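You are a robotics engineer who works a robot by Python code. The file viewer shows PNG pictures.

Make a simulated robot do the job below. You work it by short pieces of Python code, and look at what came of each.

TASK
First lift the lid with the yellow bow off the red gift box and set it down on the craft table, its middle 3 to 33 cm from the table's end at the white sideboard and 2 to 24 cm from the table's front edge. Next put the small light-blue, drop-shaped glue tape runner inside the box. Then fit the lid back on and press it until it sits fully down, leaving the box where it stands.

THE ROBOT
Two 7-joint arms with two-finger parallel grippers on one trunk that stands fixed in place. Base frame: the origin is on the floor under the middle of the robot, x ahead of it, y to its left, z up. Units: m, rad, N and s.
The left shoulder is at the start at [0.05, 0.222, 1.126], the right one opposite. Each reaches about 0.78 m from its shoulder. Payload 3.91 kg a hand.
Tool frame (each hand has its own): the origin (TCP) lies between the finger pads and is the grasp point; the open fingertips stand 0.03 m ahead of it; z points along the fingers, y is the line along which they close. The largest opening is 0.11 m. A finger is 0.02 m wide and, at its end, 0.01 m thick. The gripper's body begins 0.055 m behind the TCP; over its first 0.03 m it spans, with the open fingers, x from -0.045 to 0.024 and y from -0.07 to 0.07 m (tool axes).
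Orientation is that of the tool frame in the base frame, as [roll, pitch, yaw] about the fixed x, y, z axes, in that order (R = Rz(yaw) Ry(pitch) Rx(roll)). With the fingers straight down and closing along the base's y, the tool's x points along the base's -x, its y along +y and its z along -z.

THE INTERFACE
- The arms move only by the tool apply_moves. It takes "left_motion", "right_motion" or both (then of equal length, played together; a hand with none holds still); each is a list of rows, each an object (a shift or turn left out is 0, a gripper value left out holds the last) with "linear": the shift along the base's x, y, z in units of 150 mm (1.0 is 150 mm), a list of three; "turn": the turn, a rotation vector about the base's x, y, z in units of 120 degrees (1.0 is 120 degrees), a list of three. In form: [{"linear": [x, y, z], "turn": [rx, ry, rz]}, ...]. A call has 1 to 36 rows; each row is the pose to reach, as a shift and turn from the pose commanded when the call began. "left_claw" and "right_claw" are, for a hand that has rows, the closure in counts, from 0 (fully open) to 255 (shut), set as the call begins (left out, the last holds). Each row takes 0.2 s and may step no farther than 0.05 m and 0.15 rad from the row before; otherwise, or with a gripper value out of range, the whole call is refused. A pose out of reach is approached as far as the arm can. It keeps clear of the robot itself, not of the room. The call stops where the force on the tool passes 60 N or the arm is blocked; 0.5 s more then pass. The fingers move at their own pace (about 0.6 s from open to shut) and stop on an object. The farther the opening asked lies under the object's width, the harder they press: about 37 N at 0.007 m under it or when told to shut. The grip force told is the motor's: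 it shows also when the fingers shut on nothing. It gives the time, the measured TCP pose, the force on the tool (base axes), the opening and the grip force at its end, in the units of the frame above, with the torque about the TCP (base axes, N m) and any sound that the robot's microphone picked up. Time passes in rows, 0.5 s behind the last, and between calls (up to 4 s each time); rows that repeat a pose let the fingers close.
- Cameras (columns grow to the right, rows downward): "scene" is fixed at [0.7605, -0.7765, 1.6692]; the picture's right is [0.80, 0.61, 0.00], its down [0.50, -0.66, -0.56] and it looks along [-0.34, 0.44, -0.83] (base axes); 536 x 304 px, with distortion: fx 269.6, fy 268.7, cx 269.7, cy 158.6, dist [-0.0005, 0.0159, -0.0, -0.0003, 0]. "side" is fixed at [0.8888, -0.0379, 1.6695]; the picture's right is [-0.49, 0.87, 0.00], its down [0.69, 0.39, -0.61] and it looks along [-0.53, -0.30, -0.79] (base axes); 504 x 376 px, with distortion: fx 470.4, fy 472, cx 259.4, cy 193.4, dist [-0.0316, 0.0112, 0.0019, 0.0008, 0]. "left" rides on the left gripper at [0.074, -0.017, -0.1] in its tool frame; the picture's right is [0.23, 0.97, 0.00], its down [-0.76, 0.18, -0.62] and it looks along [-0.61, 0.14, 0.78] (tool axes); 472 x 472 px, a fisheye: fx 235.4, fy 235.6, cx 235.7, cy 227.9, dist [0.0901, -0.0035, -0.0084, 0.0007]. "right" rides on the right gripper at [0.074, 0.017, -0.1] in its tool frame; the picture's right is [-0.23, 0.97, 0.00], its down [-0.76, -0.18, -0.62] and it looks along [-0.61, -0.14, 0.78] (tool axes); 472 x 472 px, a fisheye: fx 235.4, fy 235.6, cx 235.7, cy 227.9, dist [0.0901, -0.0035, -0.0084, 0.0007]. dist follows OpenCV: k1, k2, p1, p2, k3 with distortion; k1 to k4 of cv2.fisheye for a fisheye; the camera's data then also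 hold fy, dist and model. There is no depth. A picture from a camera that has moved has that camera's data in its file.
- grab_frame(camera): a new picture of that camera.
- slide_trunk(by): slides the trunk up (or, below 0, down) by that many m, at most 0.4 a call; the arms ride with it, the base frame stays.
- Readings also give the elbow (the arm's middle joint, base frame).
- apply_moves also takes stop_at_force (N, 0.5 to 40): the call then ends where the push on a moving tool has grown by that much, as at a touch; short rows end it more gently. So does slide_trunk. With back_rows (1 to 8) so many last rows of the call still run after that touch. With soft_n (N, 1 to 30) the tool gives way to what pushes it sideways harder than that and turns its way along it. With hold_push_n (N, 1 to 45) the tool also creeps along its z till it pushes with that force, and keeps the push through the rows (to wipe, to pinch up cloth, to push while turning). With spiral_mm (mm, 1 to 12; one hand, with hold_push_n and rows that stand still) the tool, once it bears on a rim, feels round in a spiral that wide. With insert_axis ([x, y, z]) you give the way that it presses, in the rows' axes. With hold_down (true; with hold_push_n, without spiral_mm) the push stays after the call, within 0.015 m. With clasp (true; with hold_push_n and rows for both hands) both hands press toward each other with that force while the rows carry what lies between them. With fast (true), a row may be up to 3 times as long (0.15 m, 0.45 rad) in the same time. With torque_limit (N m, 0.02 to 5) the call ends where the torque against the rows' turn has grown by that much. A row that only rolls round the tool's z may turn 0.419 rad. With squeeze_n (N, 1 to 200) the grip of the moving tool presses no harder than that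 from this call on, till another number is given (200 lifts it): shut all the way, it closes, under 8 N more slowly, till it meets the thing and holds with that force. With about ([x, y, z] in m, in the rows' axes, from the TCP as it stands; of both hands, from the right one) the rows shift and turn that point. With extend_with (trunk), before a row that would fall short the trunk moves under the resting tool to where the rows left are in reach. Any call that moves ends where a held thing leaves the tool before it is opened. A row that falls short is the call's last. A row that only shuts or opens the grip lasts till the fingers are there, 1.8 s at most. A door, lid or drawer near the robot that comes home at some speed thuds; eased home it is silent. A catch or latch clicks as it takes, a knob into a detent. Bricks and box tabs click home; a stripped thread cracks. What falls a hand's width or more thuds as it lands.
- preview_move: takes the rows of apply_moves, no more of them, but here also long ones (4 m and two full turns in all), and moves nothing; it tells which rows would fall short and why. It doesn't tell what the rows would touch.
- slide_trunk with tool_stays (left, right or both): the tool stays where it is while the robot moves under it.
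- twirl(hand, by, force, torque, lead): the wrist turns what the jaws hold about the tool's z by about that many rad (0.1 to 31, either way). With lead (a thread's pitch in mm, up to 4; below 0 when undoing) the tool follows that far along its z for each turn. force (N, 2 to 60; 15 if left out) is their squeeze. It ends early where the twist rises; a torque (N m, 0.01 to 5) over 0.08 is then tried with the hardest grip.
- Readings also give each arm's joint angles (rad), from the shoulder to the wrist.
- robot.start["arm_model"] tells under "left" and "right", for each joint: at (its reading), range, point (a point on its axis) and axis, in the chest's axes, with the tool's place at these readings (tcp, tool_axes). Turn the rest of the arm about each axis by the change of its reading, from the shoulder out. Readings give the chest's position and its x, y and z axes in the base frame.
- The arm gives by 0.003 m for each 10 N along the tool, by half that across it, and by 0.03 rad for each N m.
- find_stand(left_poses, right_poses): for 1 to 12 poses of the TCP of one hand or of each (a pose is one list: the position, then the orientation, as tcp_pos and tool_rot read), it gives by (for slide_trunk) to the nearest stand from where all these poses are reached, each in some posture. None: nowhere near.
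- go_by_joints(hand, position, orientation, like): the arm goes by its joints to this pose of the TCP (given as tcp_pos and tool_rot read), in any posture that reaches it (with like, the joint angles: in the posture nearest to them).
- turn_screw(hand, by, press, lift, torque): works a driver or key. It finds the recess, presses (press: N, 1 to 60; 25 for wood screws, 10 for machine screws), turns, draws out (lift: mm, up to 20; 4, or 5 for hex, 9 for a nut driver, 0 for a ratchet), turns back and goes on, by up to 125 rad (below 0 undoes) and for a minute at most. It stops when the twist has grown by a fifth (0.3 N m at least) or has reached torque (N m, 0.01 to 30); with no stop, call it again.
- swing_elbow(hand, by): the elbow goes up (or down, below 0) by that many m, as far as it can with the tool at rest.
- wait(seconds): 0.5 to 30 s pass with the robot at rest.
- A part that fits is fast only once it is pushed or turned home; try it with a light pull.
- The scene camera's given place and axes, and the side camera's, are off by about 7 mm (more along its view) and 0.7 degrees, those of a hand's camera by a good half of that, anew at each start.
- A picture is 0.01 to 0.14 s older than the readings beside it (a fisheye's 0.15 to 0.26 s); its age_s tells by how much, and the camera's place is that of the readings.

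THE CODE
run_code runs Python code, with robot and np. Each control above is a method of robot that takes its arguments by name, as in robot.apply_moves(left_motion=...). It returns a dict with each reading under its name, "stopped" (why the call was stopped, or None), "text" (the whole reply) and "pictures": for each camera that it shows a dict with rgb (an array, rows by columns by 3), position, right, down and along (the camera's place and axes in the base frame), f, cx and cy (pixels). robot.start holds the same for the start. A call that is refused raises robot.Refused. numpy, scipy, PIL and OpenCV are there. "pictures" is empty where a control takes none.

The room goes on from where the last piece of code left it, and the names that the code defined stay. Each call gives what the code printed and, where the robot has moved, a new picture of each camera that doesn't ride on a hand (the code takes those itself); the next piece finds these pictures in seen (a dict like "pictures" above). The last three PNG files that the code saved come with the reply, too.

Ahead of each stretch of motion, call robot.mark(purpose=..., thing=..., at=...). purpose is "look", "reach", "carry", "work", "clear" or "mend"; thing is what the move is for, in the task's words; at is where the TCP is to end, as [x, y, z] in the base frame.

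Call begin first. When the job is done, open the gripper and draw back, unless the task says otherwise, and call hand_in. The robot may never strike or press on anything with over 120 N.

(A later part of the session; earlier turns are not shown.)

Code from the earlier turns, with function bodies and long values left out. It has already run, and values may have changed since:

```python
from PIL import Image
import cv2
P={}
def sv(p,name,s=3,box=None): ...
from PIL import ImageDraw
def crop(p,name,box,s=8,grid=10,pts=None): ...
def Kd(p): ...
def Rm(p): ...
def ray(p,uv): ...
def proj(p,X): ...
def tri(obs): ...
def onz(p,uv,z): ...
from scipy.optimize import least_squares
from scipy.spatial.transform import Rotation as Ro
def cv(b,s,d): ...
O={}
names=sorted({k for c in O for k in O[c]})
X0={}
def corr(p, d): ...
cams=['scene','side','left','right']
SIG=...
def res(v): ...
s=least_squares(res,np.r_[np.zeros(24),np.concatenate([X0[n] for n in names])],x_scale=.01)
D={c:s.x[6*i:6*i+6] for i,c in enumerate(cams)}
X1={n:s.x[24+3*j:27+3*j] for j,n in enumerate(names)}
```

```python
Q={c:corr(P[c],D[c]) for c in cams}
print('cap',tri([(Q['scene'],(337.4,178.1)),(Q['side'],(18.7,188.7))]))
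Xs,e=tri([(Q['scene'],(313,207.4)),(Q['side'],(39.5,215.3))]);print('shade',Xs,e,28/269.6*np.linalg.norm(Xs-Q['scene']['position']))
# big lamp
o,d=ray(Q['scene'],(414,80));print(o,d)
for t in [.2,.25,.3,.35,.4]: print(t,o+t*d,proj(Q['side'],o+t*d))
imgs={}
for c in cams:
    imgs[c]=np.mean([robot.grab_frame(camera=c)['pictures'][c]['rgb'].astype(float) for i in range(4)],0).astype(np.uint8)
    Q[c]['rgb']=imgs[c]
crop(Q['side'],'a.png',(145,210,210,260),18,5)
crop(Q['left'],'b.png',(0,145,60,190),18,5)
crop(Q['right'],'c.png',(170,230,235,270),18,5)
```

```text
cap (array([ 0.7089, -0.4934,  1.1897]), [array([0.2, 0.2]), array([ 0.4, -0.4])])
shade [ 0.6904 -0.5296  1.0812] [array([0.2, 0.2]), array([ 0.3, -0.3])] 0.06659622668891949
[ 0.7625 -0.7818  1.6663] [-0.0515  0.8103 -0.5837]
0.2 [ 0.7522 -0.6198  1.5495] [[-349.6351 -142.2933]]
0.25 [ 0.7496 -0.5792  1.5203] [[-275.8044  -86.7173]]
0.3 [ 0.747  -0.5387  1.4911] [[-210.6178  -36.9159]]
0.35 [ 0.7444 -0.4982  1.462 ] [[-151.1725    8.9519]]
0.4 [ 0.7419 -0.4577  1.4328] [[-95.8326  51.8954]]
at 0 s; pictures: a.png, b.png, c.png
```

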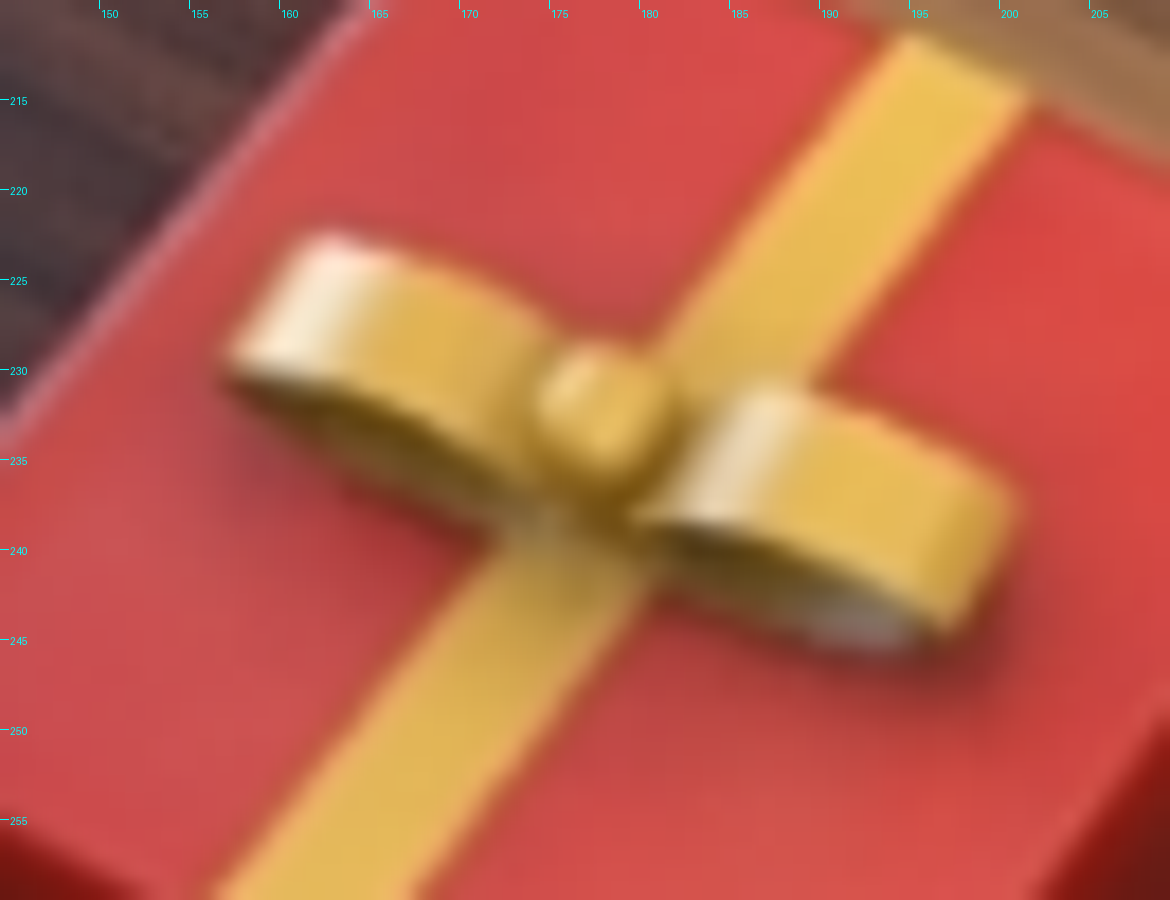

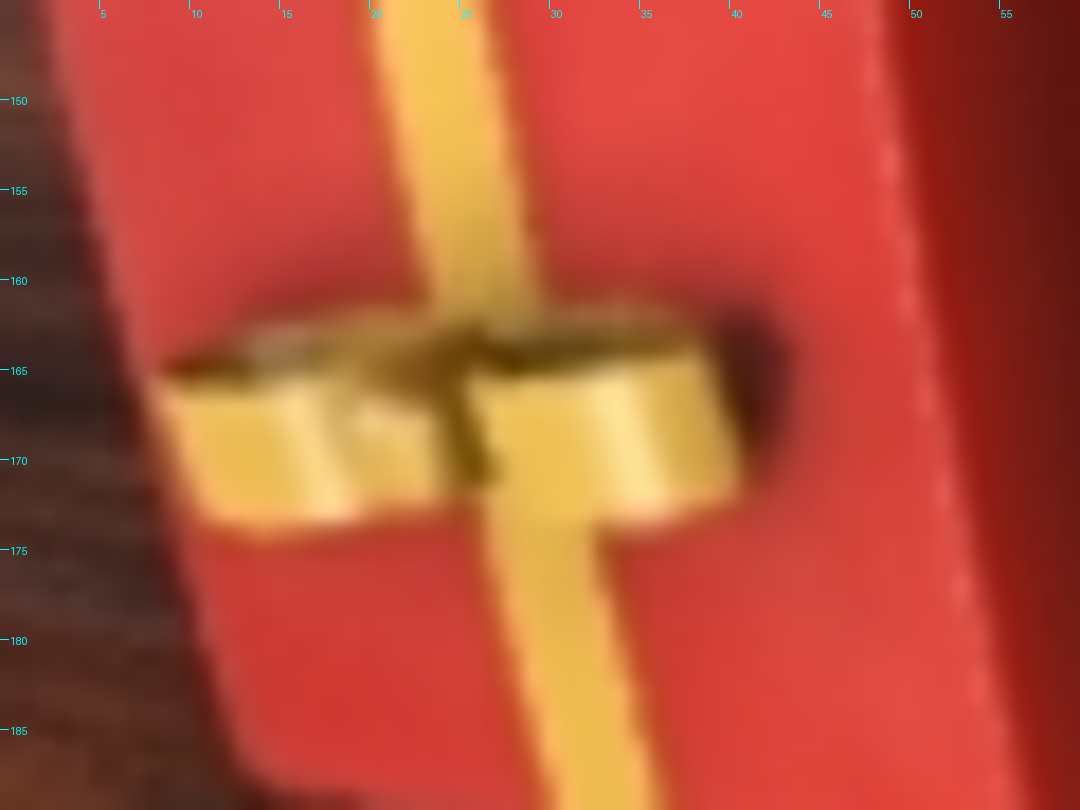

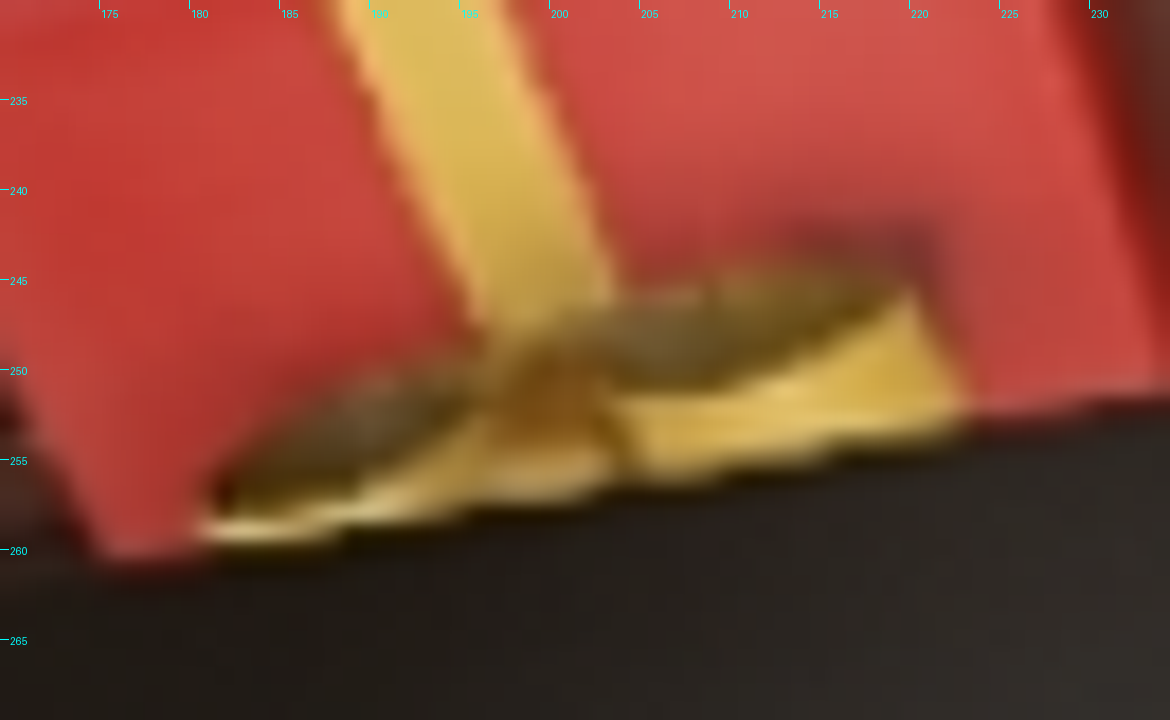

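```python
a=cv((145,210),18,dict(Rf=(225,365),Rn=(305,243),Ln=(1020,495),Lf=(950,630)))
b=cv((0,145),18,dict(Rn=(155,385),Rf=(205,520),Ln=(700,345),Lf=(745,480)))
c_=cv((170,230),18,dict(Ln=(910,295),Rn=(200,520)))
B={}
for k in a:
    ob=[(Q['side'],a[k]),(Q['left'],b[k])]+([(Q['right'],c_[k])] if k in c_ else [])
    B[k],e=tri(ob);print(k,B[k],e)
v=(B['Ln']+B['Lf']-B['Rn']-B['Rf'])/2;print(v,np.degrees(np.arctan2(v[1],v[0])),sum(B.values())/4)
def topview(p,name,z,x0,x1,y0,y1,s=4000,grid=.02,pts=None):
    # up = +x, left = +y
    H=int((x1-x0)*s);W=int((y1-y0)*s)
    xx=x1-(np.arange(H)+.5)/s;yy=y1-(np.arange(W)+.5)/s
    XX,YY=np.meshgrid(xx,yy,indexing='ij')
    uv=proj(p,np.c_[XX.ravel(),YY.ravel(),np.full(XX.size,z)]).reshape(H,W,2).astype(np.float32)
    im=Image.fromarray(cv2.remap(p['rgb'],uv[...,0],uv[...,1],cv2.INTER_CUBIC));d=ImageDraw.Draw(im)
    gx=np.arange(np.ceil(x0/grid)*grid,x1,grid);gy=np.arange(np.ceil(y0/grid)*grid,y1,grid)
    for x in gx:
        d.text((0,(x1-x)*s-5),'%.2f'%x,fill='cyan')
        for y in gy:
            X=(y1-y)*s;Y=(x1-x)*s;d.line([(X-2,Y),(X+2,Y)],fill='cyan');d.line([(X,Y-2),(X,Y+2)],fill='cyan')
    for y in gy: d.text(((y1-y)*s-14,0),'%.2f'%y,fill='cyan')
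    if pts is not None:
        for poly in pts: d.line([((y1-q[1])*s,(x1-q[0])*s) for q in list(poly)+[poly[0]]],fill='lime')
    if name: im.save(name)
    return im
def hcat(ims,name):
    W=sum(i.width for i in ims);H=max(i.height for i in ims);o=Image.new('RGB',(W,H));x=0
    for i in ims:o.paste(i,(x,0));x+=i.width
    o.save(name)
hcat([topview(Q[c],None,.857,.42,.60,-.52,-.35,3000) for c in ['side','scene','left']],'a.png')
hcat([topview(Q[c],None,.752,.43,.60,-.34,-.17,3000) for c in ['side','right','left']],'b.png')
print(robot.preview_move.__doc__)
```

```text
Rf [ 0.5258 -0.4767  0.8598] [array([-0. , -0.1]), array([0.1, 0. ])]
Rn [ 0.5073 -0.4799  0.8589] [array([-0.3, -0.2]), array([ 0.2, -0.2]), array([0.2, 0.1])]
Ln [ 0.4941 -0.3896  0.855 ] [array([0.2, 0.1]), array([-0., -0.]), array([-0.1,  0.1])]
Lf [ 0.512  -0.3878  0.8538] [array([-0. , -0.1]), array([0.1, 0. ])]
[-0.0135  0.0896 -0.005 ] 98.55793412240149 [ 0.5098 -0.4335  0.8569]
None
at 0 s; pictures: a.png, b.png
```

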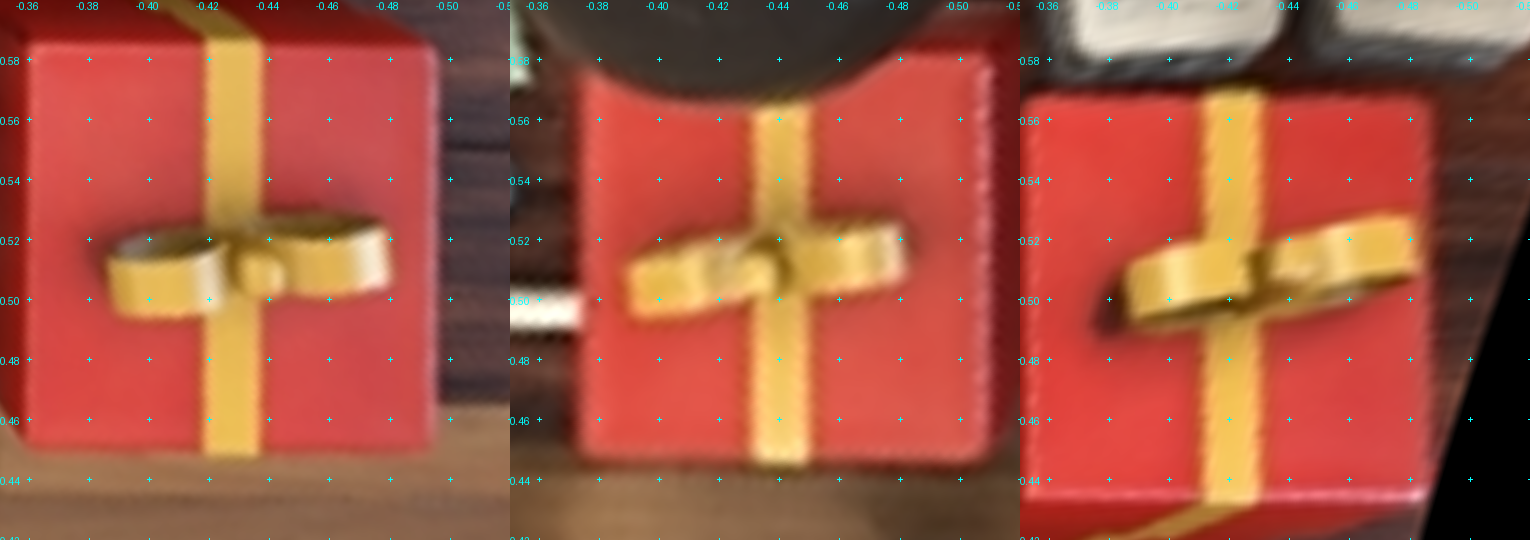

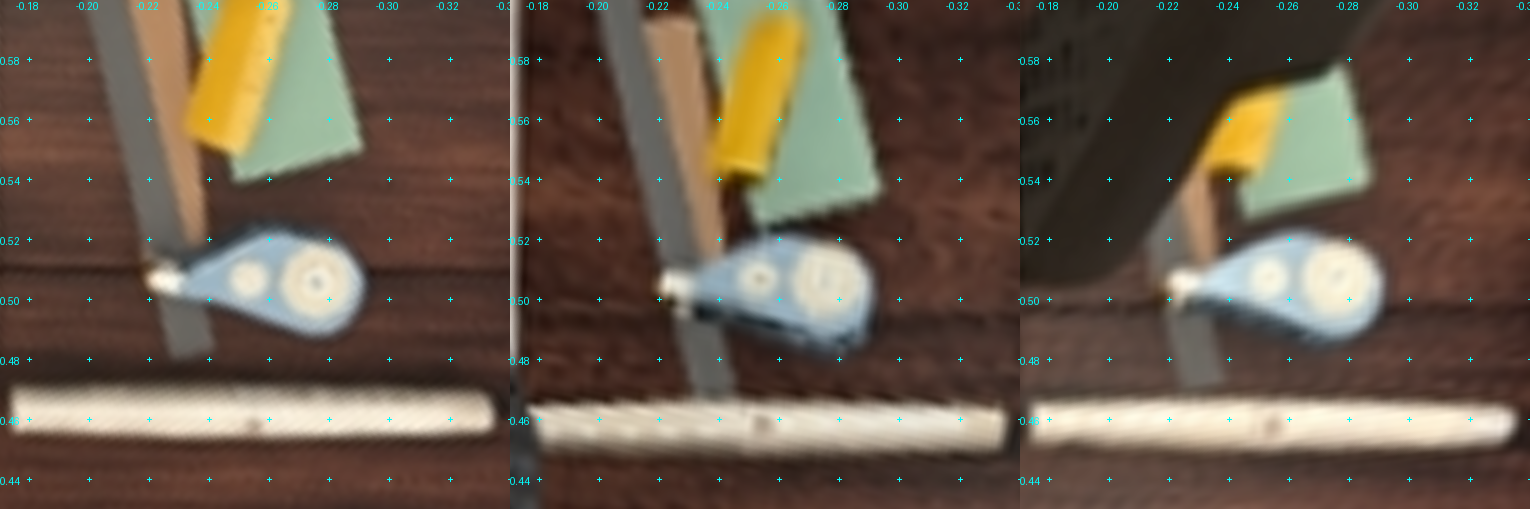

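```python
R0=np.diag([-1.,1,-1])
def Ryaw(deg): return Ro.from_euler('z',deg,degrees=True).as_matrix()@R0
def rpy(R): return list(Ro.from_matrix(R).as_euler('xyz'))
Rb=Ryaw(-81.5);Rr=Ryaw(-85)
for pl in [(0.50,-0.60),(0.485,-0.595),(0.48,-0.59)]:
    poses=[[0.51,-0.434,0.875]+rpy(Rb),[0.51,-0.434,0.95]+rpy(Rb),[pl[0],pl[1],0.94]+rpy(Rb),[pl[0],pl[1],0.80]+rpy(Rb),[0.505,-0.268,0.772]+rpy(Rr),[0.51,-0.434,0.775]+rpy(Rr)]
    print(pl,robot.find_stand(right_poses=poses)['text'])
p0=np.array(robot.start['right_tcp_pos'])
def row(p,R,p0,Rc): return {'linear':list((np.array(p)-p0)/.15),'turn':list(Ro.from_matrix(R@Rc.T).as_rotvec()/np.radians(120))}
rows=[row(p,R,p0,R0) for p,R in [([0.51,-0.434,0.95],Rb),([0.51,-0.434,0.875],Rb),([0.485,-0.595,0.94],Rb),([0.485,-0.595,0.805],Rb),([0.485,-0.595,0.92],Rb),([0.505,-0.268,0.92],Rr),([0.505,-0.268,0.772],Rr),([0.51,-0.434,0.775],Rr)]]
print(robot.preview_move(right_motion=rows)['text'])
```

```text
(0.5, -0.6) by: None
(0.485, -0.595) by: None
(0.48, -0.59) by: None
right hand would fall short: row 3, 4, 5, 7, 8 (row 3: joint 1 at its end (1 is at the shoulder); short by 0.007 m and 0.0 rad; another posture of the arm reaches the last pose; with extend_with the robot looks for a place from which the rows are in reach)
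at 0 s; pictures: scene, side
```

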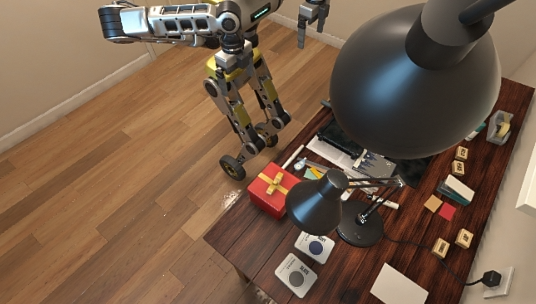

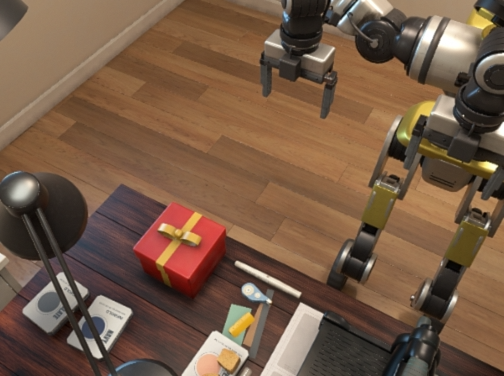

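```python
AM=robot.start['arm_model']
def fk(q,hand='right',chest=(0,0,1.1264)):
    m=AM[hand];R=np.eye(3);t=np.zeros(3);pts=[]
    for i in range(7):
        pt=np.array(m['point'][i]);ax=np.array(m['axis'][i]);ax=ax/np.linalg.norm(ax)
        pts.append(R@pt+t+chest)
        Ri=Ro.from_rotvec(ax*(q[i]-m['at'][i])).as_matrix()
        t=t+R@(pt-Ri@pt);R=R@Ri
    return R@np.array(m['tcp'])+t+chest,R@np.array(m['tool_axes']).T,np.array(pts)
print(fk(robot.start['right_joint angles']))
for p,R in [([0.51,-0.434,0.875],Rb),([0.51,-0.434,0.95],Rb),([0.505,-0.268,0.772],Rr),([0.51,-0.434,0.775],Rr)]+[([x,y,z],Rb) for x,y in [(0.485,-.595),(0.48,-.585),(.475,-.58),(.47,-.58)] for z in (.805,.92)]:
    print(p,robot.find_stand(right_poses=[p+rpy(R)])['text'])
def lean(R,deg): # about the tool's y (closing axis)
    return R@Ro.from_euler('y',deg,degrees=True).as_matrix()
print(lean(Rb,-15))
for L in [-10,-15,-20,-25]:
  for pl in [(0.51,-0.60),(0.50,-0.60),(0.49,-0.595)]:
    R=lean(Rb,L);off=-R[:,2]*.03-np.array([0,0,.03])
    poses=[list(np.array(p)+off)+rpy(R) for p in [[0.51,-0.434,0.875],[0.51,-0.434,0.94],[pl[0],pl[1],0.93],[pl[0],pl[1],0.80]]]+[[0.505,-0.268,0.772]+rpy(Rr),[0.51,-0.434,0.775]+rpy(Rr)]
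    print(L,pl,robot.find_stand(right_poses=poses)['text'])
```

```text
(array([ 0.2619, -0.3068,  1.101 ]), array([[-1.    , -0.0007,  0.0003],
       [-0.0007,  1.    ,  0.0001],
       [-0.0003,  0.0001, -1.    ]]), array([[ 0.05  , -0.1578,  1.1264],
       [ 0.05  , -0.2222,  1.1264],
       [ 0.0398, -0.301 ,  1.1671],
       [ 0.0339, -0.4827,  1.2708],
       [ 0.1136, -0.4346,  1.2858],
       [ 0.2619, -0.3069,  1.291 ],
       [ 0.2619, -0.3068,  1.236 ]]))
[0.51, -0.434, 0.875] by: 0.0
[0.51, -0.434, 0.95] by: 0.0
[0.505, -0.268, 0.772] by: -0.1
[0.51, -0.434, 0.775] by: -0.1
[0.485, -0.595, 0.805] by: None
[0.485, -0.595, 0.92] by: None
[0.48, -0.585, 0.805] by: None
[0.48, -0.585, 0.92] by: None
[0.475, -0.58, 0.805] by: -0.1
[0.475, -0.58, 0.92] by: 0.0
[0.47, -0.58, 0.805] by: -0.1
[0.47, -0.58, 0.92] by: 0.0
[[-0.1428  0.989   0.0383]
 [ 0.9553  0.1478 -0.256 ]
 [-0.2588  0.     -0.9659]]
-10 (0.51, -0.6) by: None
-10 (0.5, -0.6) by: None
-10 (0.49, -0.595) by: -0.1
-15 (0.51, -0.6) by: None
-15 (0.5, -0.6) by: -0.1
-15 (0.49, -0.595) by: -0.1
-20 (0.51, -0.6) by: -0.1
-20 (0.5, -0.6) by: -0.1
-20 (0.49, -0.595) by: -0.1
-25 (0.51, -0.6) by: -0.1
-25 (0.5, -0.6) by: -0.1
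-25 (0.49, -0.595) by: -0.1
at 0 s; pictures: scene, side
```

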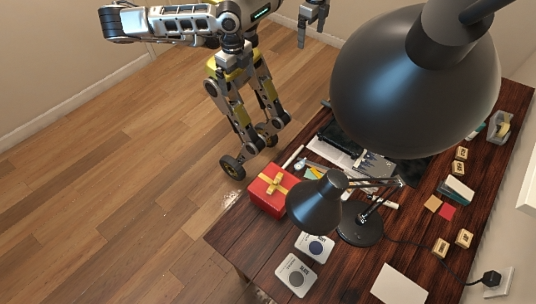

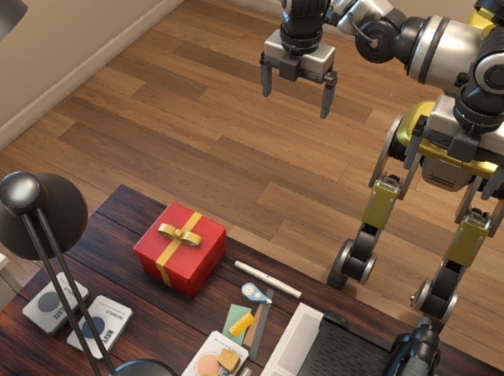

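```python
print('crank',tri([(Q['left'],(268,143)),(Q['right'],(418,149))]))
Rg=lean(Rb,-20)
rng=np.array(AM['right']['range'])
def ik(p,R,q0,ch,elz=None,w=1e-3):
    def f(q):
        P_,R_,pts=fk(q,chest=ch)
        r=list((P_-p)*10)+list(Ro.from_matrix(R_@R.T).as_rotvec())+list(w*(q-q0))
        if elz is not None: r.append((pts[3][2]-elz)*.3)
        return r
    s=least_squares(f,np.clip(q0,rng[:,0]+.01,rng[:,1]-.01),bounds=(rng[:,0],rng[:,1]));return s.x,np.linalg.norm(fk(s.x,chest=ch)[0]-p)
ch=(0,0,1.1264-.11)
tipc=np.array([0.5098,-0.434,0.848])
pre=tipc+np.array([0,0,.06])-Rg[:,2]*.03
qs=np.array(robot.start['right_joint angles'])
for elz in [0.98,1.02,1.06,1.10,1.15]:
    q,e=ik(pre,Rg,np.array([1.5,1.0,-1.3,1.0,-1.5,1.5,-1.]),ch,elz);print(elz,q,e,fk(q,chest=ch)[2][3])
    path=np.array([fk(qs+(q-qs)*t,chest=ch)[0] for t in np.linspace(0,1,9)]);print(path.T)
```

```text
crank (array([0.3987, 0.0719, 0.7714]), [array([ 0.2, -0.4]), array([-0.1,  0.4])])
0.98 [ 1.5069  0.925  -1.1318  1.3672 -2.0667  2.0071 -1.4566] 2.950632052546523e-05 [ 0.2438 -0.449   1.0126]
[[ 0.2619  0.2908  0.3168  0.3439  0.3741  0.4075  0.4425  0.4769  0.5083]
 [-0.3068 -0.3515 -0.3918 -0.4222 -0.4399 -0.4455 -0.442  -0.4336 -0.4239]
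 [ 0.991   0.9937  0.9841  0.9651  0.9424  0.9225  0.9118  0.9151  0.9362]]
1.02 [ 1.5523  0.936  -1.2052  1.3665 -2.0243  1.9808 -1.4416] 3.7177737831222524e-08 [ 0.2417 -0.4507  1.0201]
[[ 0.2619  0.2903  0.3161  0.3431  0.3736  0.4072  0.4424  0.4769  0.5083]
 [-0.3068 -0.3512 -0.3908 -0.4201 -0.4367 -0.4415 -0.4382 -0.431  -0.4239]
 [ 0.991   0.9931  0.9827  0.9629  0.9397  0.9198  0.9094  0.9136  0.9362]]
1.06 [ 1.8098  0.9611 -1.6069  1.3665 -1.8173  1.8336 -1.3848] 1.6561732941458255e-08 [ 0.2317 -0.4547  1.06  ]
[[ 0.2619  0.288   0.3131  0.3412  0.3735  0.4086  0.4443  0.4784  0.5083]
 [-0.3068 -0.3492 -0.3843 -0.4071 -0.4166 -0.4165 -0.4135 -0.4144 -0.4239]
 [ 0.991   0.9894  0.9744  0.9504  0.9247  0.9045  0.896   0.9047  0.9362]]
1.1 [ 2.0595  0.9262 -1.9997  1.3664 -1.6266  1.6801 -1.3611] 4.0342194486605665e-08 [ 0.2247 -0.4491  1.0999]
[[ 0.2619  0.2866  0.3123  0.3427  0.3772  0.4134  0.4487  0.4815  0.5083]
 [-0.3068 -0.3462 -0.3752 -0.3889 -0.3888 -0.3825 -0.3806 -0.3929 -0.4239]
 [ 0.991   0.9852  0.965   0.9368  0.9088  0.8881  0.881   0.8941  0.9362]]
1.15 [ 2.306   0.8039 -2.4427  1.3663 -1.3772  1.4735 -1.3754] 5.7948014536323006e-08 [ 0.2204 -0.4275  1.1498]
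[[ 0.2619  0.2858  0.3138  0.3476  0.3838  0.419   0.4526  0.4847  0.5083]
 [-0.3068 -0.3401 -0.3576 -0.3557 -0.3404 -0.3256 -0.3281 -0.3603 -0.4239]
 [ 0.991   0.9787  0.9521  0.9192  0.8887  0.8665  0.8588  0.8767  0.9362]]
at 0 s; pictures: none, as the robot has not moved
```

```python
q,e=ik(pre,Rg,np.array([1.5,1.0,-1.3,1.0,-1.5,1.5,-1.]),ch,1.075)
robot.mark(purpose='reach',thing='lid with the yellow bow',at=list(tipc-Rg[:,2]*.03))
r=robot.go_by_joints(hand='right',position=list(pre+[0,0,.11]),orientation=rpy(Rg),like=list(q));print(r['text'])
if not r['stopped']:
    r=robot.slide_trunk(by=-0.11);print(r['text'])
def grab(c,n=3):
    ps=[robot.grab_frame(camera=c)['pictures'][c] for i in range(n)]
    p=dict(ps[-1]);p['rgb']=np.mean([x['rgb'].astype(float) for x in ps],0).astype(np.uint8);return p
H1=grab('right');h=corr(H1,D['right'])
crop(h,'a.png',(0,0,472,472),3,20,pts=proj(h,[X1[k] for k in X1]+list(B.values())))
```

```text
t: 3.8
left_tcp_pos: [0.3419, -0.0104, 1.1403]
left_tool_rot: [-3.141, -0.001, 3.141]
left_wrist_force: [-0.5, 0.2, 0.4]
left_wrist_torque: [0.01, -0.02, 0.0]
left_grip_width: 0.1101
left_gripper_force: 0.0
left_joint angles: [2.098, 0.229, -1.473, 1.658, -1.033, 1.726, -1.644]
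left_elbow: [0.305, 0.2698, 1.2741]
right_tcp_pos: [0.5071, -0.4243, 1.0475]
right_tool_rot: [-3.137, 0.35, 1.723]
right_wrist_force: [0.1, 0.8, 0.0]
right_wrist_torque: [0.01, -0.01, -0.02]
right_grip_width: 0.1102
right_gripper_force: 0.0
right_joint angles: [1.88, 0.956, -1.71, 1.365, -1.768, 1.799, -1.381]
right_elbow: [0.2305, -0.4535, 1.1805]
trunk travel left (down, up): [-0.368, 0.115]
chest position: [-0.0001, -0.0002, 1.1262]
chest axes: [[1.0, 0.0, 0.0002], [0.0, 1.0, 0.0001], [-0.0002, -0.0001, 1.0]]
t: 5.7
left_tcp_pos: [0.3407, -0.0104, 1.0308]
left_tool_rot: [-3.141, -0.001, 3.141]
left_wrist_force: [-0.4, -0.8, 0.2]
left_wrist_torque: [0.01, 0.02, -0.04]
left_grip_width: 0.1101
left_gripper_force: 0.0
left_joint angles: [2.087, 0.229, -1.459, 1.656, -1.042, 1.737, -1.639]
left_elbow: [0.3035, 0.2707, 1.1627]
right_tcp_pos: [0.5078, -0.4243, 0.937]
right_tool_rot: [-3.139, 0.35, 1.725]
right_wrist_force: [-0.2, -0.6, 0.2]
right_wrist_torque: [0.02, -0.01, -0.01]
right_grip_width: 0.1102
right_gripper_force: 0.1
right_joint angles: [1.887, 0.955, -1.723, 1.365, -1.761, 1.792, -1.379]
right_elbow: [0.2304, -0.4563, 1.0704]
trunk travel left (down, up): [-0.258, 0.225]
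chest position: [-0.0, 0.0006, 1.016]
chest axes: [[1.0, 0.0, 0.0001], [0.0, 1.0, 0.0], [-0.0001, 0.0, 1.0]]
at 6 s; pictures: scene, side, a.png
```

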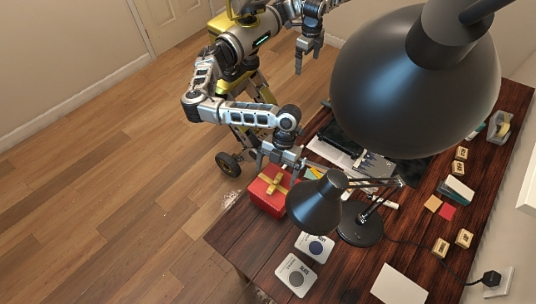

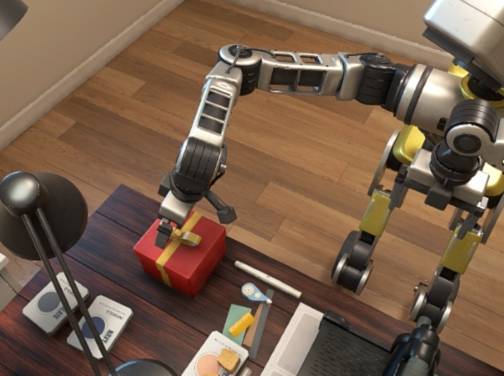

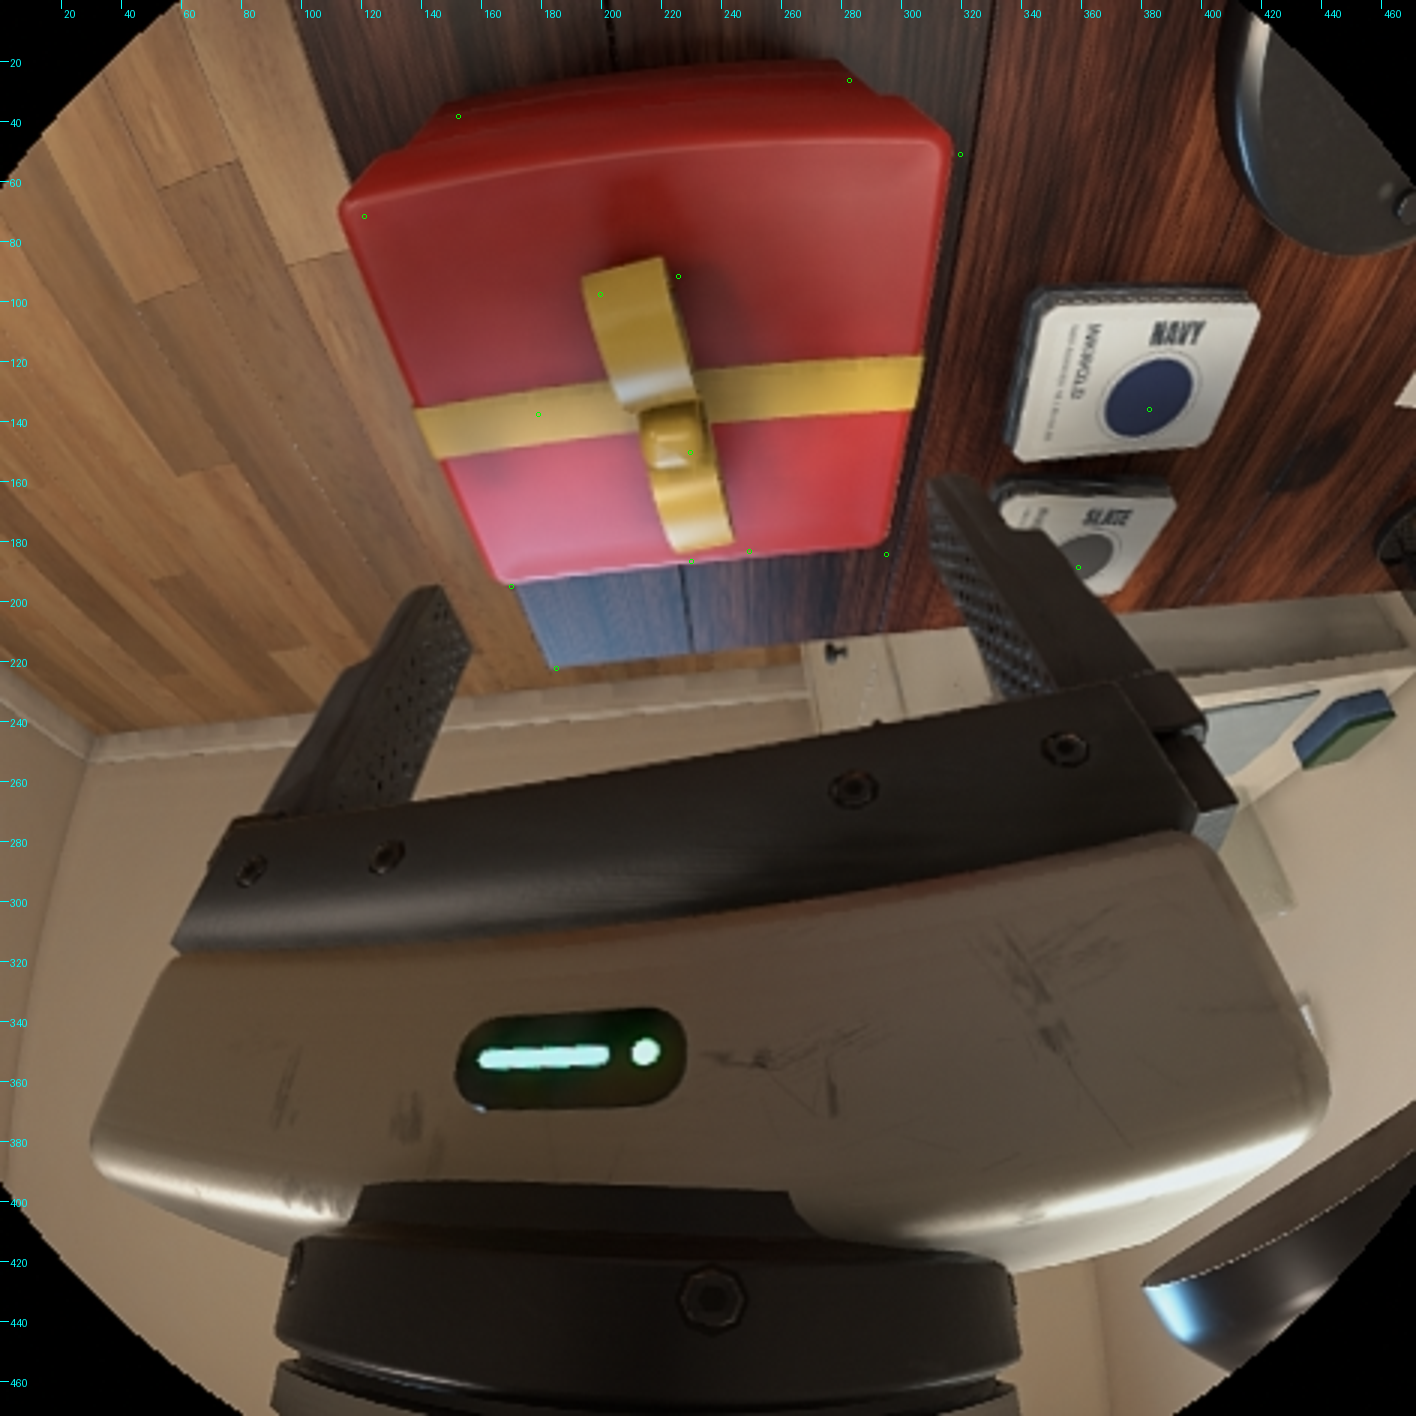

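```python
def pose(r): return np.array(r['right_tcp_pos']),Ro.from_euler('xyz',r['right_tool_rot']).as_matrix()
pH1,RH1=pose(r)
tips=np.array([[.01,-.055,.03],[-.01,-.055,.03],[.01,.055,.03],[-.01,.055,.03]])
print(proj(H1,tips@RH1.T+pH1),proj(h,tips@RH1.T+pH1))
crop(H1,'a.png',(100,5,340,235),6,10,pts=proj(H1,tips@RH1.T+pH1))
S1=grab('side');s1=corr(S1,D['side'])
crop(s1,'b.png',(120,160,260,310),9,10,pts=proj(s1,tips@RH1.T+pH1))
ps,Rs=pose(robot.start)
crop(Q['side'],'c.png',(245,20,355,130),10,10,pts=proj(Q['side'],tips@Rs.T+ps))
```

```text
[[152.7317 201.1852]
 [164.3125 224.1635]
 [319.8031 166.5881]
 [320.7726 194.1028]] [[151.816  201.1586]
 [163.0281 223.3893]
 [312.8809 167.6354]
 [314.2325 194.2121]]
at 6 s; pictures: a.png, b.png, c.png
```

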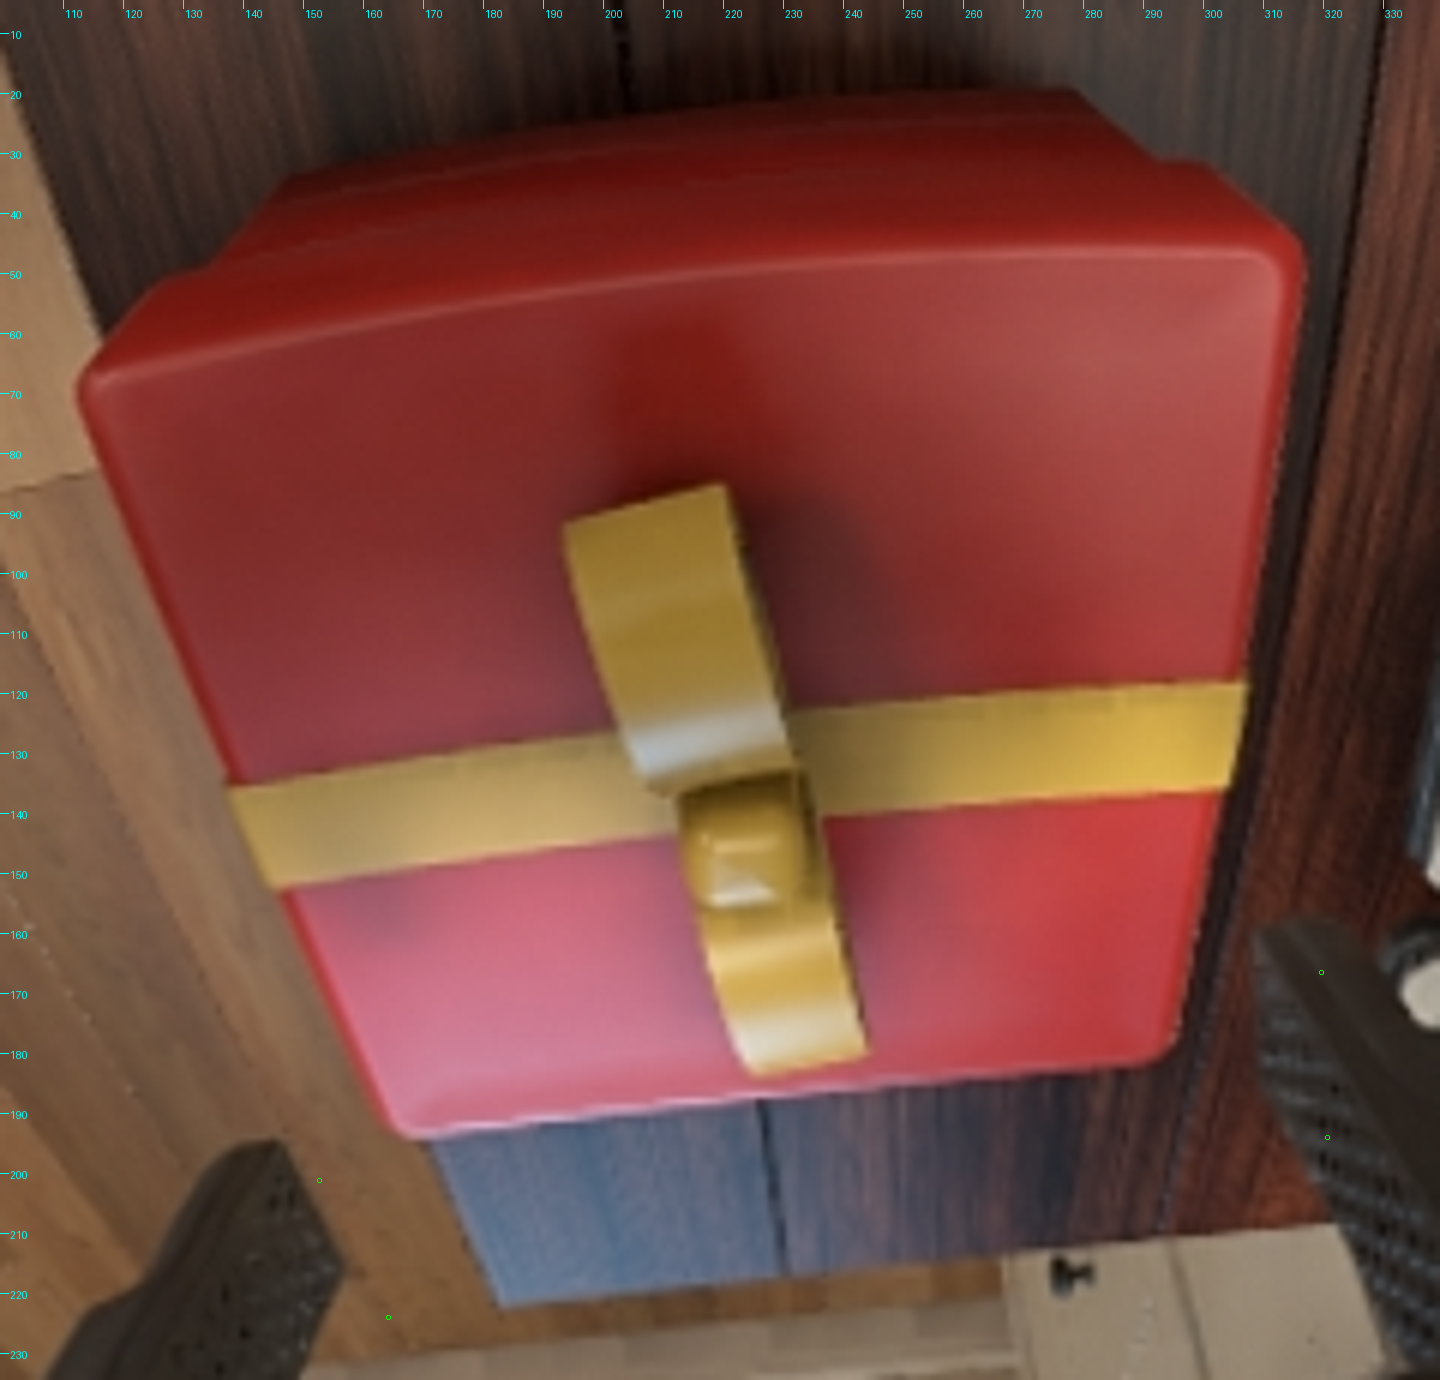

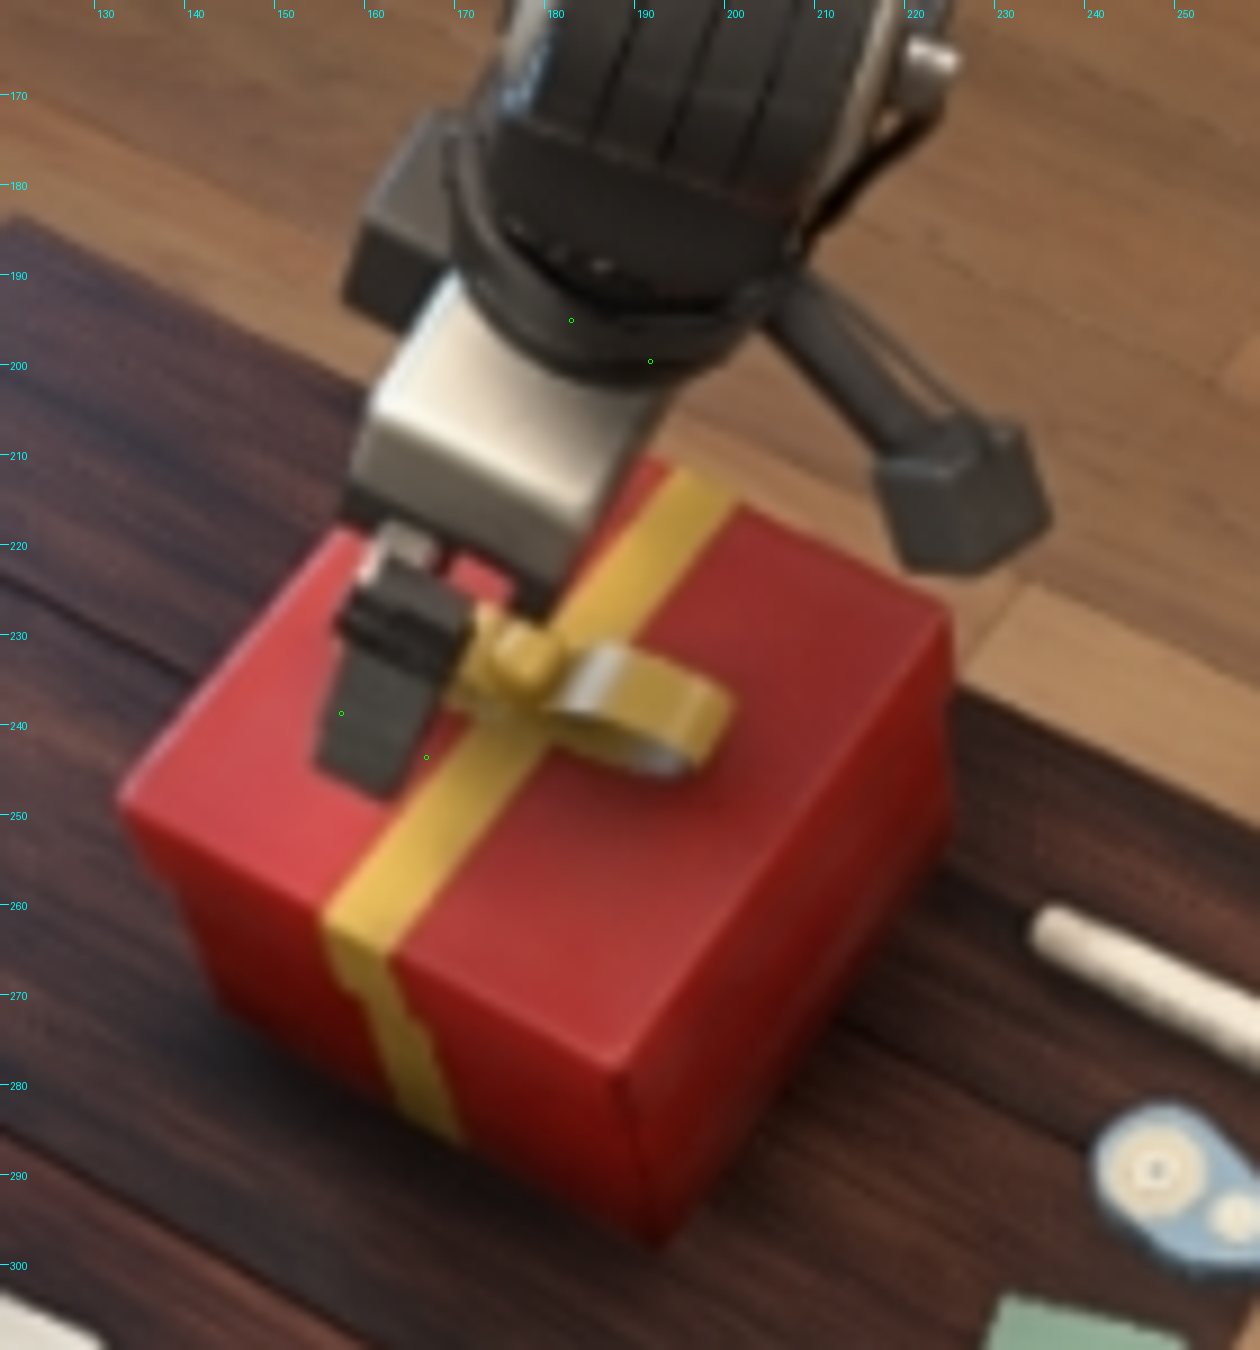

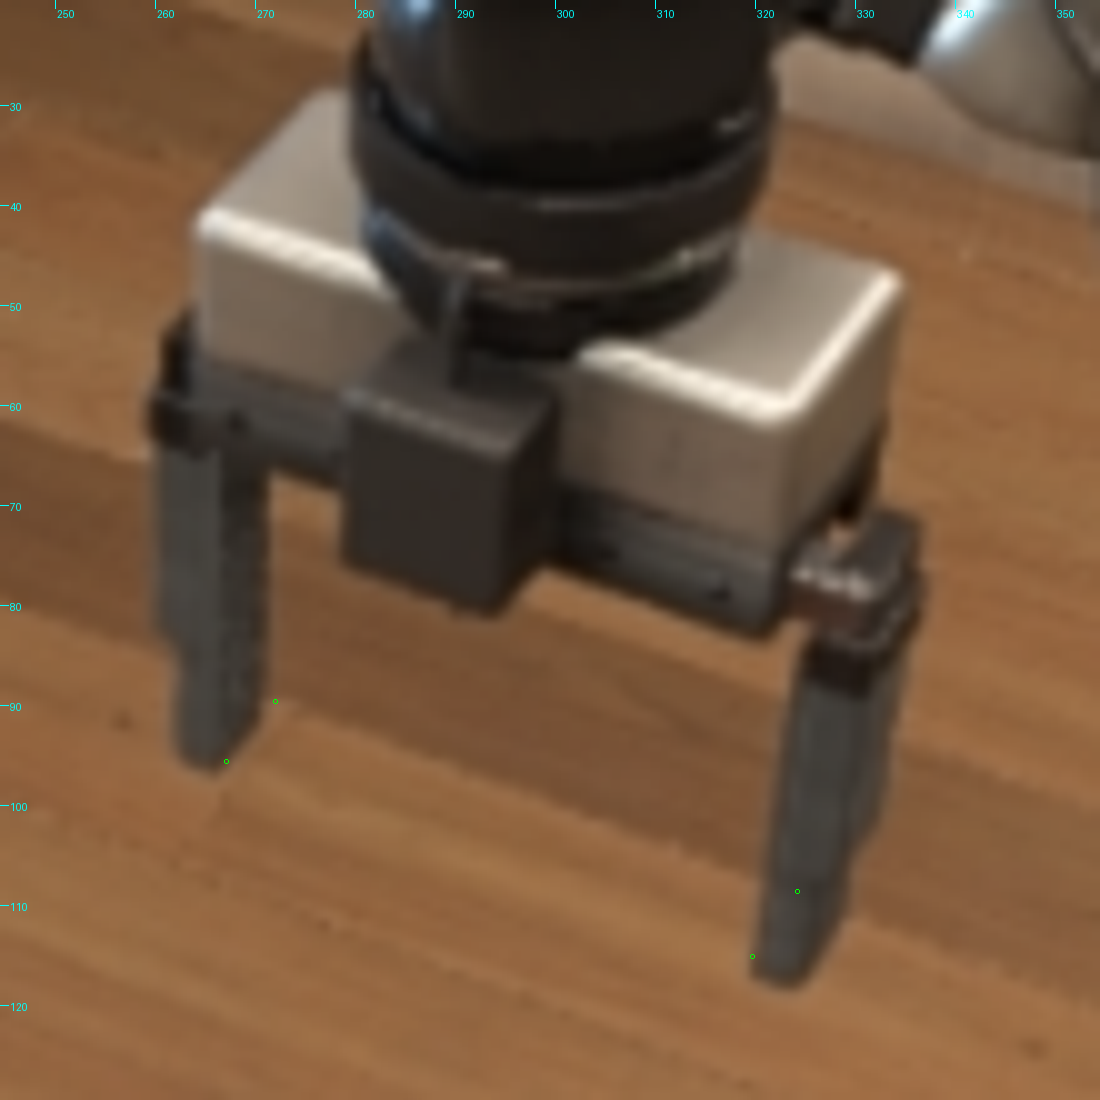

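```python
O['side'].update(a);O['left'].update(b);O['right'].update(c_)
V=[(c,P[c],O[c],.5) for c in cams]
oh=cv((100,5),6,dict(NL=(76,378),FL=(1302,243),NR=(403,1141),FR=(1170,1060),Ln=(563,522),Lf=(724,484),tc=(501,1307),bFL=(1077,88),bNL=(281,179)))
oh.update(cv((0,0),3,dict(navy=(1149,397))))
V.append(('right',H1,oh,1.0))
tips=np.array([[.009,-.055,.03],[-.009,-.055,.03],[.009,.055,.03],[-.009,.055,.03]])
KN=[]
t_=cv((100,5),6,{0:(278,1138),1:(346,1270),2:(1253,925),3:(1256,1085)})
for i in t_: KN.append(('right',H1,tips[i]@RH1.T+pH1,t_[i],1.0))
t_=cv((245,20),10,{0:(265,712),1:(218,774),3:(750,974)})
for i in t_: KN.append(('side',P['side'],tips[i]@Rs.T+ps,t_[i],.7))
t_=cv((120,160),9,{0:(313,765),1:(387,803)})
KN.append(('side',P['side'],np.array([-.009,.063,.03])@RH1.T+pH1,t_[0],.8));KN.append(('side',P['side'],np.array([.009,.063,.03])@RH1.T+pH1,t_[1],.8))
def BA():
    global D,X1,Q
    names=sorted({k for v in V for k in v[2]})
    x0=np.r_[np.concatenate([D[c] for c in cams]),np.concatenate([tri([(corr(p,D[c]),o[n]) for c,p,o,sg in V if n in o])[0] for n in names])]
    def res(v,pr=False):
        d={c:v[6*i:6*i+6] for i,c in enumerate(cams)};X=v[24:].reshape(-1,3);r=[]
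        for c in cams: r+=list(d[c]/np.array(SIG[c]))
        for c,p,o,sg in V:
            e=proj(corr(p,d[c]),X[[names.index(n) for n in o]])-np.array(list(o.values()));r+=list(e.ravel()/sg)
            if pr: print(c,{n:tuple(np.round(x,1).tolist()) for n,x in zip(o,e) if np.abs(x).max()>.8})
        for c,p,Xk,uv,sg in KN:
            e=proj(corr(p,d[c]),Xk)[0]-uv;r+=list(e/sg)
            if pr: print('kn',c,e.round(1))
        return np.array(r)
    s=least_squares(res,x0,x_scale=.01);print('cost',s.cost);res(s.x,True)
    D={c:s.x[6*i:6*i+6] for i,c in enumerate(cams)};X1=dict(zip(names,s.x[24:].reshape(-1,3)))
    Q={c:dict(corr(P[c],D[c]),rgb=imgs[c]) for c in cams}
    for c in cams: print(c,D[c])
    for n in names: print(n,X1[n])
BA()
print(np.mean([X1[k] for k in ['NL','NR','FL','FR']],0))
hcat([topview(corr(H1,D['right']),None,z,.42,.60,-.52,-.34,4000) for z in (.8415,.859)],'a.png')
```

```text
cost 30.965457298465438
scene {}
side {}
left {}
right {}
right {'NR': (-0.9, -1.1), 'FR': (-0.8, 0.6), 'bFL': (0.6, 0.9), 'navy': (0.3, 0.8)}
kn right [1.6 0.9]
kn right [ 0.5 -0.8]
kn right [-0.7  1.7]
kn right [ 0.5 -0.5]
kn side [0.2 0.5]
kn side [ 0.5 -0.3]
kn side [ 0.1 -0.7]
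kn side [ 0.4 -0.3]
kn side [ 0.7 -0.1]
scene [-0.0004  0.0042  0.0048  0.0099  0.0064 -0.0012]
side [ 0.0028 -0.0025  0.0075  0.0001 -0.0062 -0.0049]
left [-0.0029  0.0022  0.001   0.0019  0.0003  0.0031]
right [ 0.006   0.0058 -0.0047  0.0006 -0.0011 -0.0019]
FL [ 0.5775 -0.3633  0.8499]
FR [ 0.5768 -0.4992  0.8505]
Lf [ 0.5119 -0.3845  0.8622]
Ln [ 0.4942 -0.3861  0.8634]
NL [ 0.442  -0.3629  0.8495]
NR [ 0.4421 -0.4972  0.8504]
Rf [ 0.5253 -0.4723  0.8681]
Rn [ 0.5071 -0.4752  0.8672]
bFL [ 0.5748 -0.3673  0.7502]
bNL [ 0.4449 -0.3657  0.7525]
bNR [ 0.4446 -0.4951  0.7518]
big [ 0.5061 -0.2739  0.7632]
gA [ 0.5446 -0.2918  0.7505]
gB [ 0.5338 -0.2497  0.7497]
knot [ 0.5102 -0.4309  0.8689]
navy [ 0.7288 -0.5003  0.7675]
pen [ 0.4579 -0.2527  0.7625]
slate [ 0.732  -0.6167  0.7692]
small [ 0.5068 -0.2518  0.7624]
tc [ 0.4054 -0.698   0.7504]
tip [ 0.5058 -0.2228  0.7603]
wc [ 0.4716 -0.1679  0.7509]
[ 0.5096 -0.4306  0.8501]
at 6 s; pictures: a.png
```

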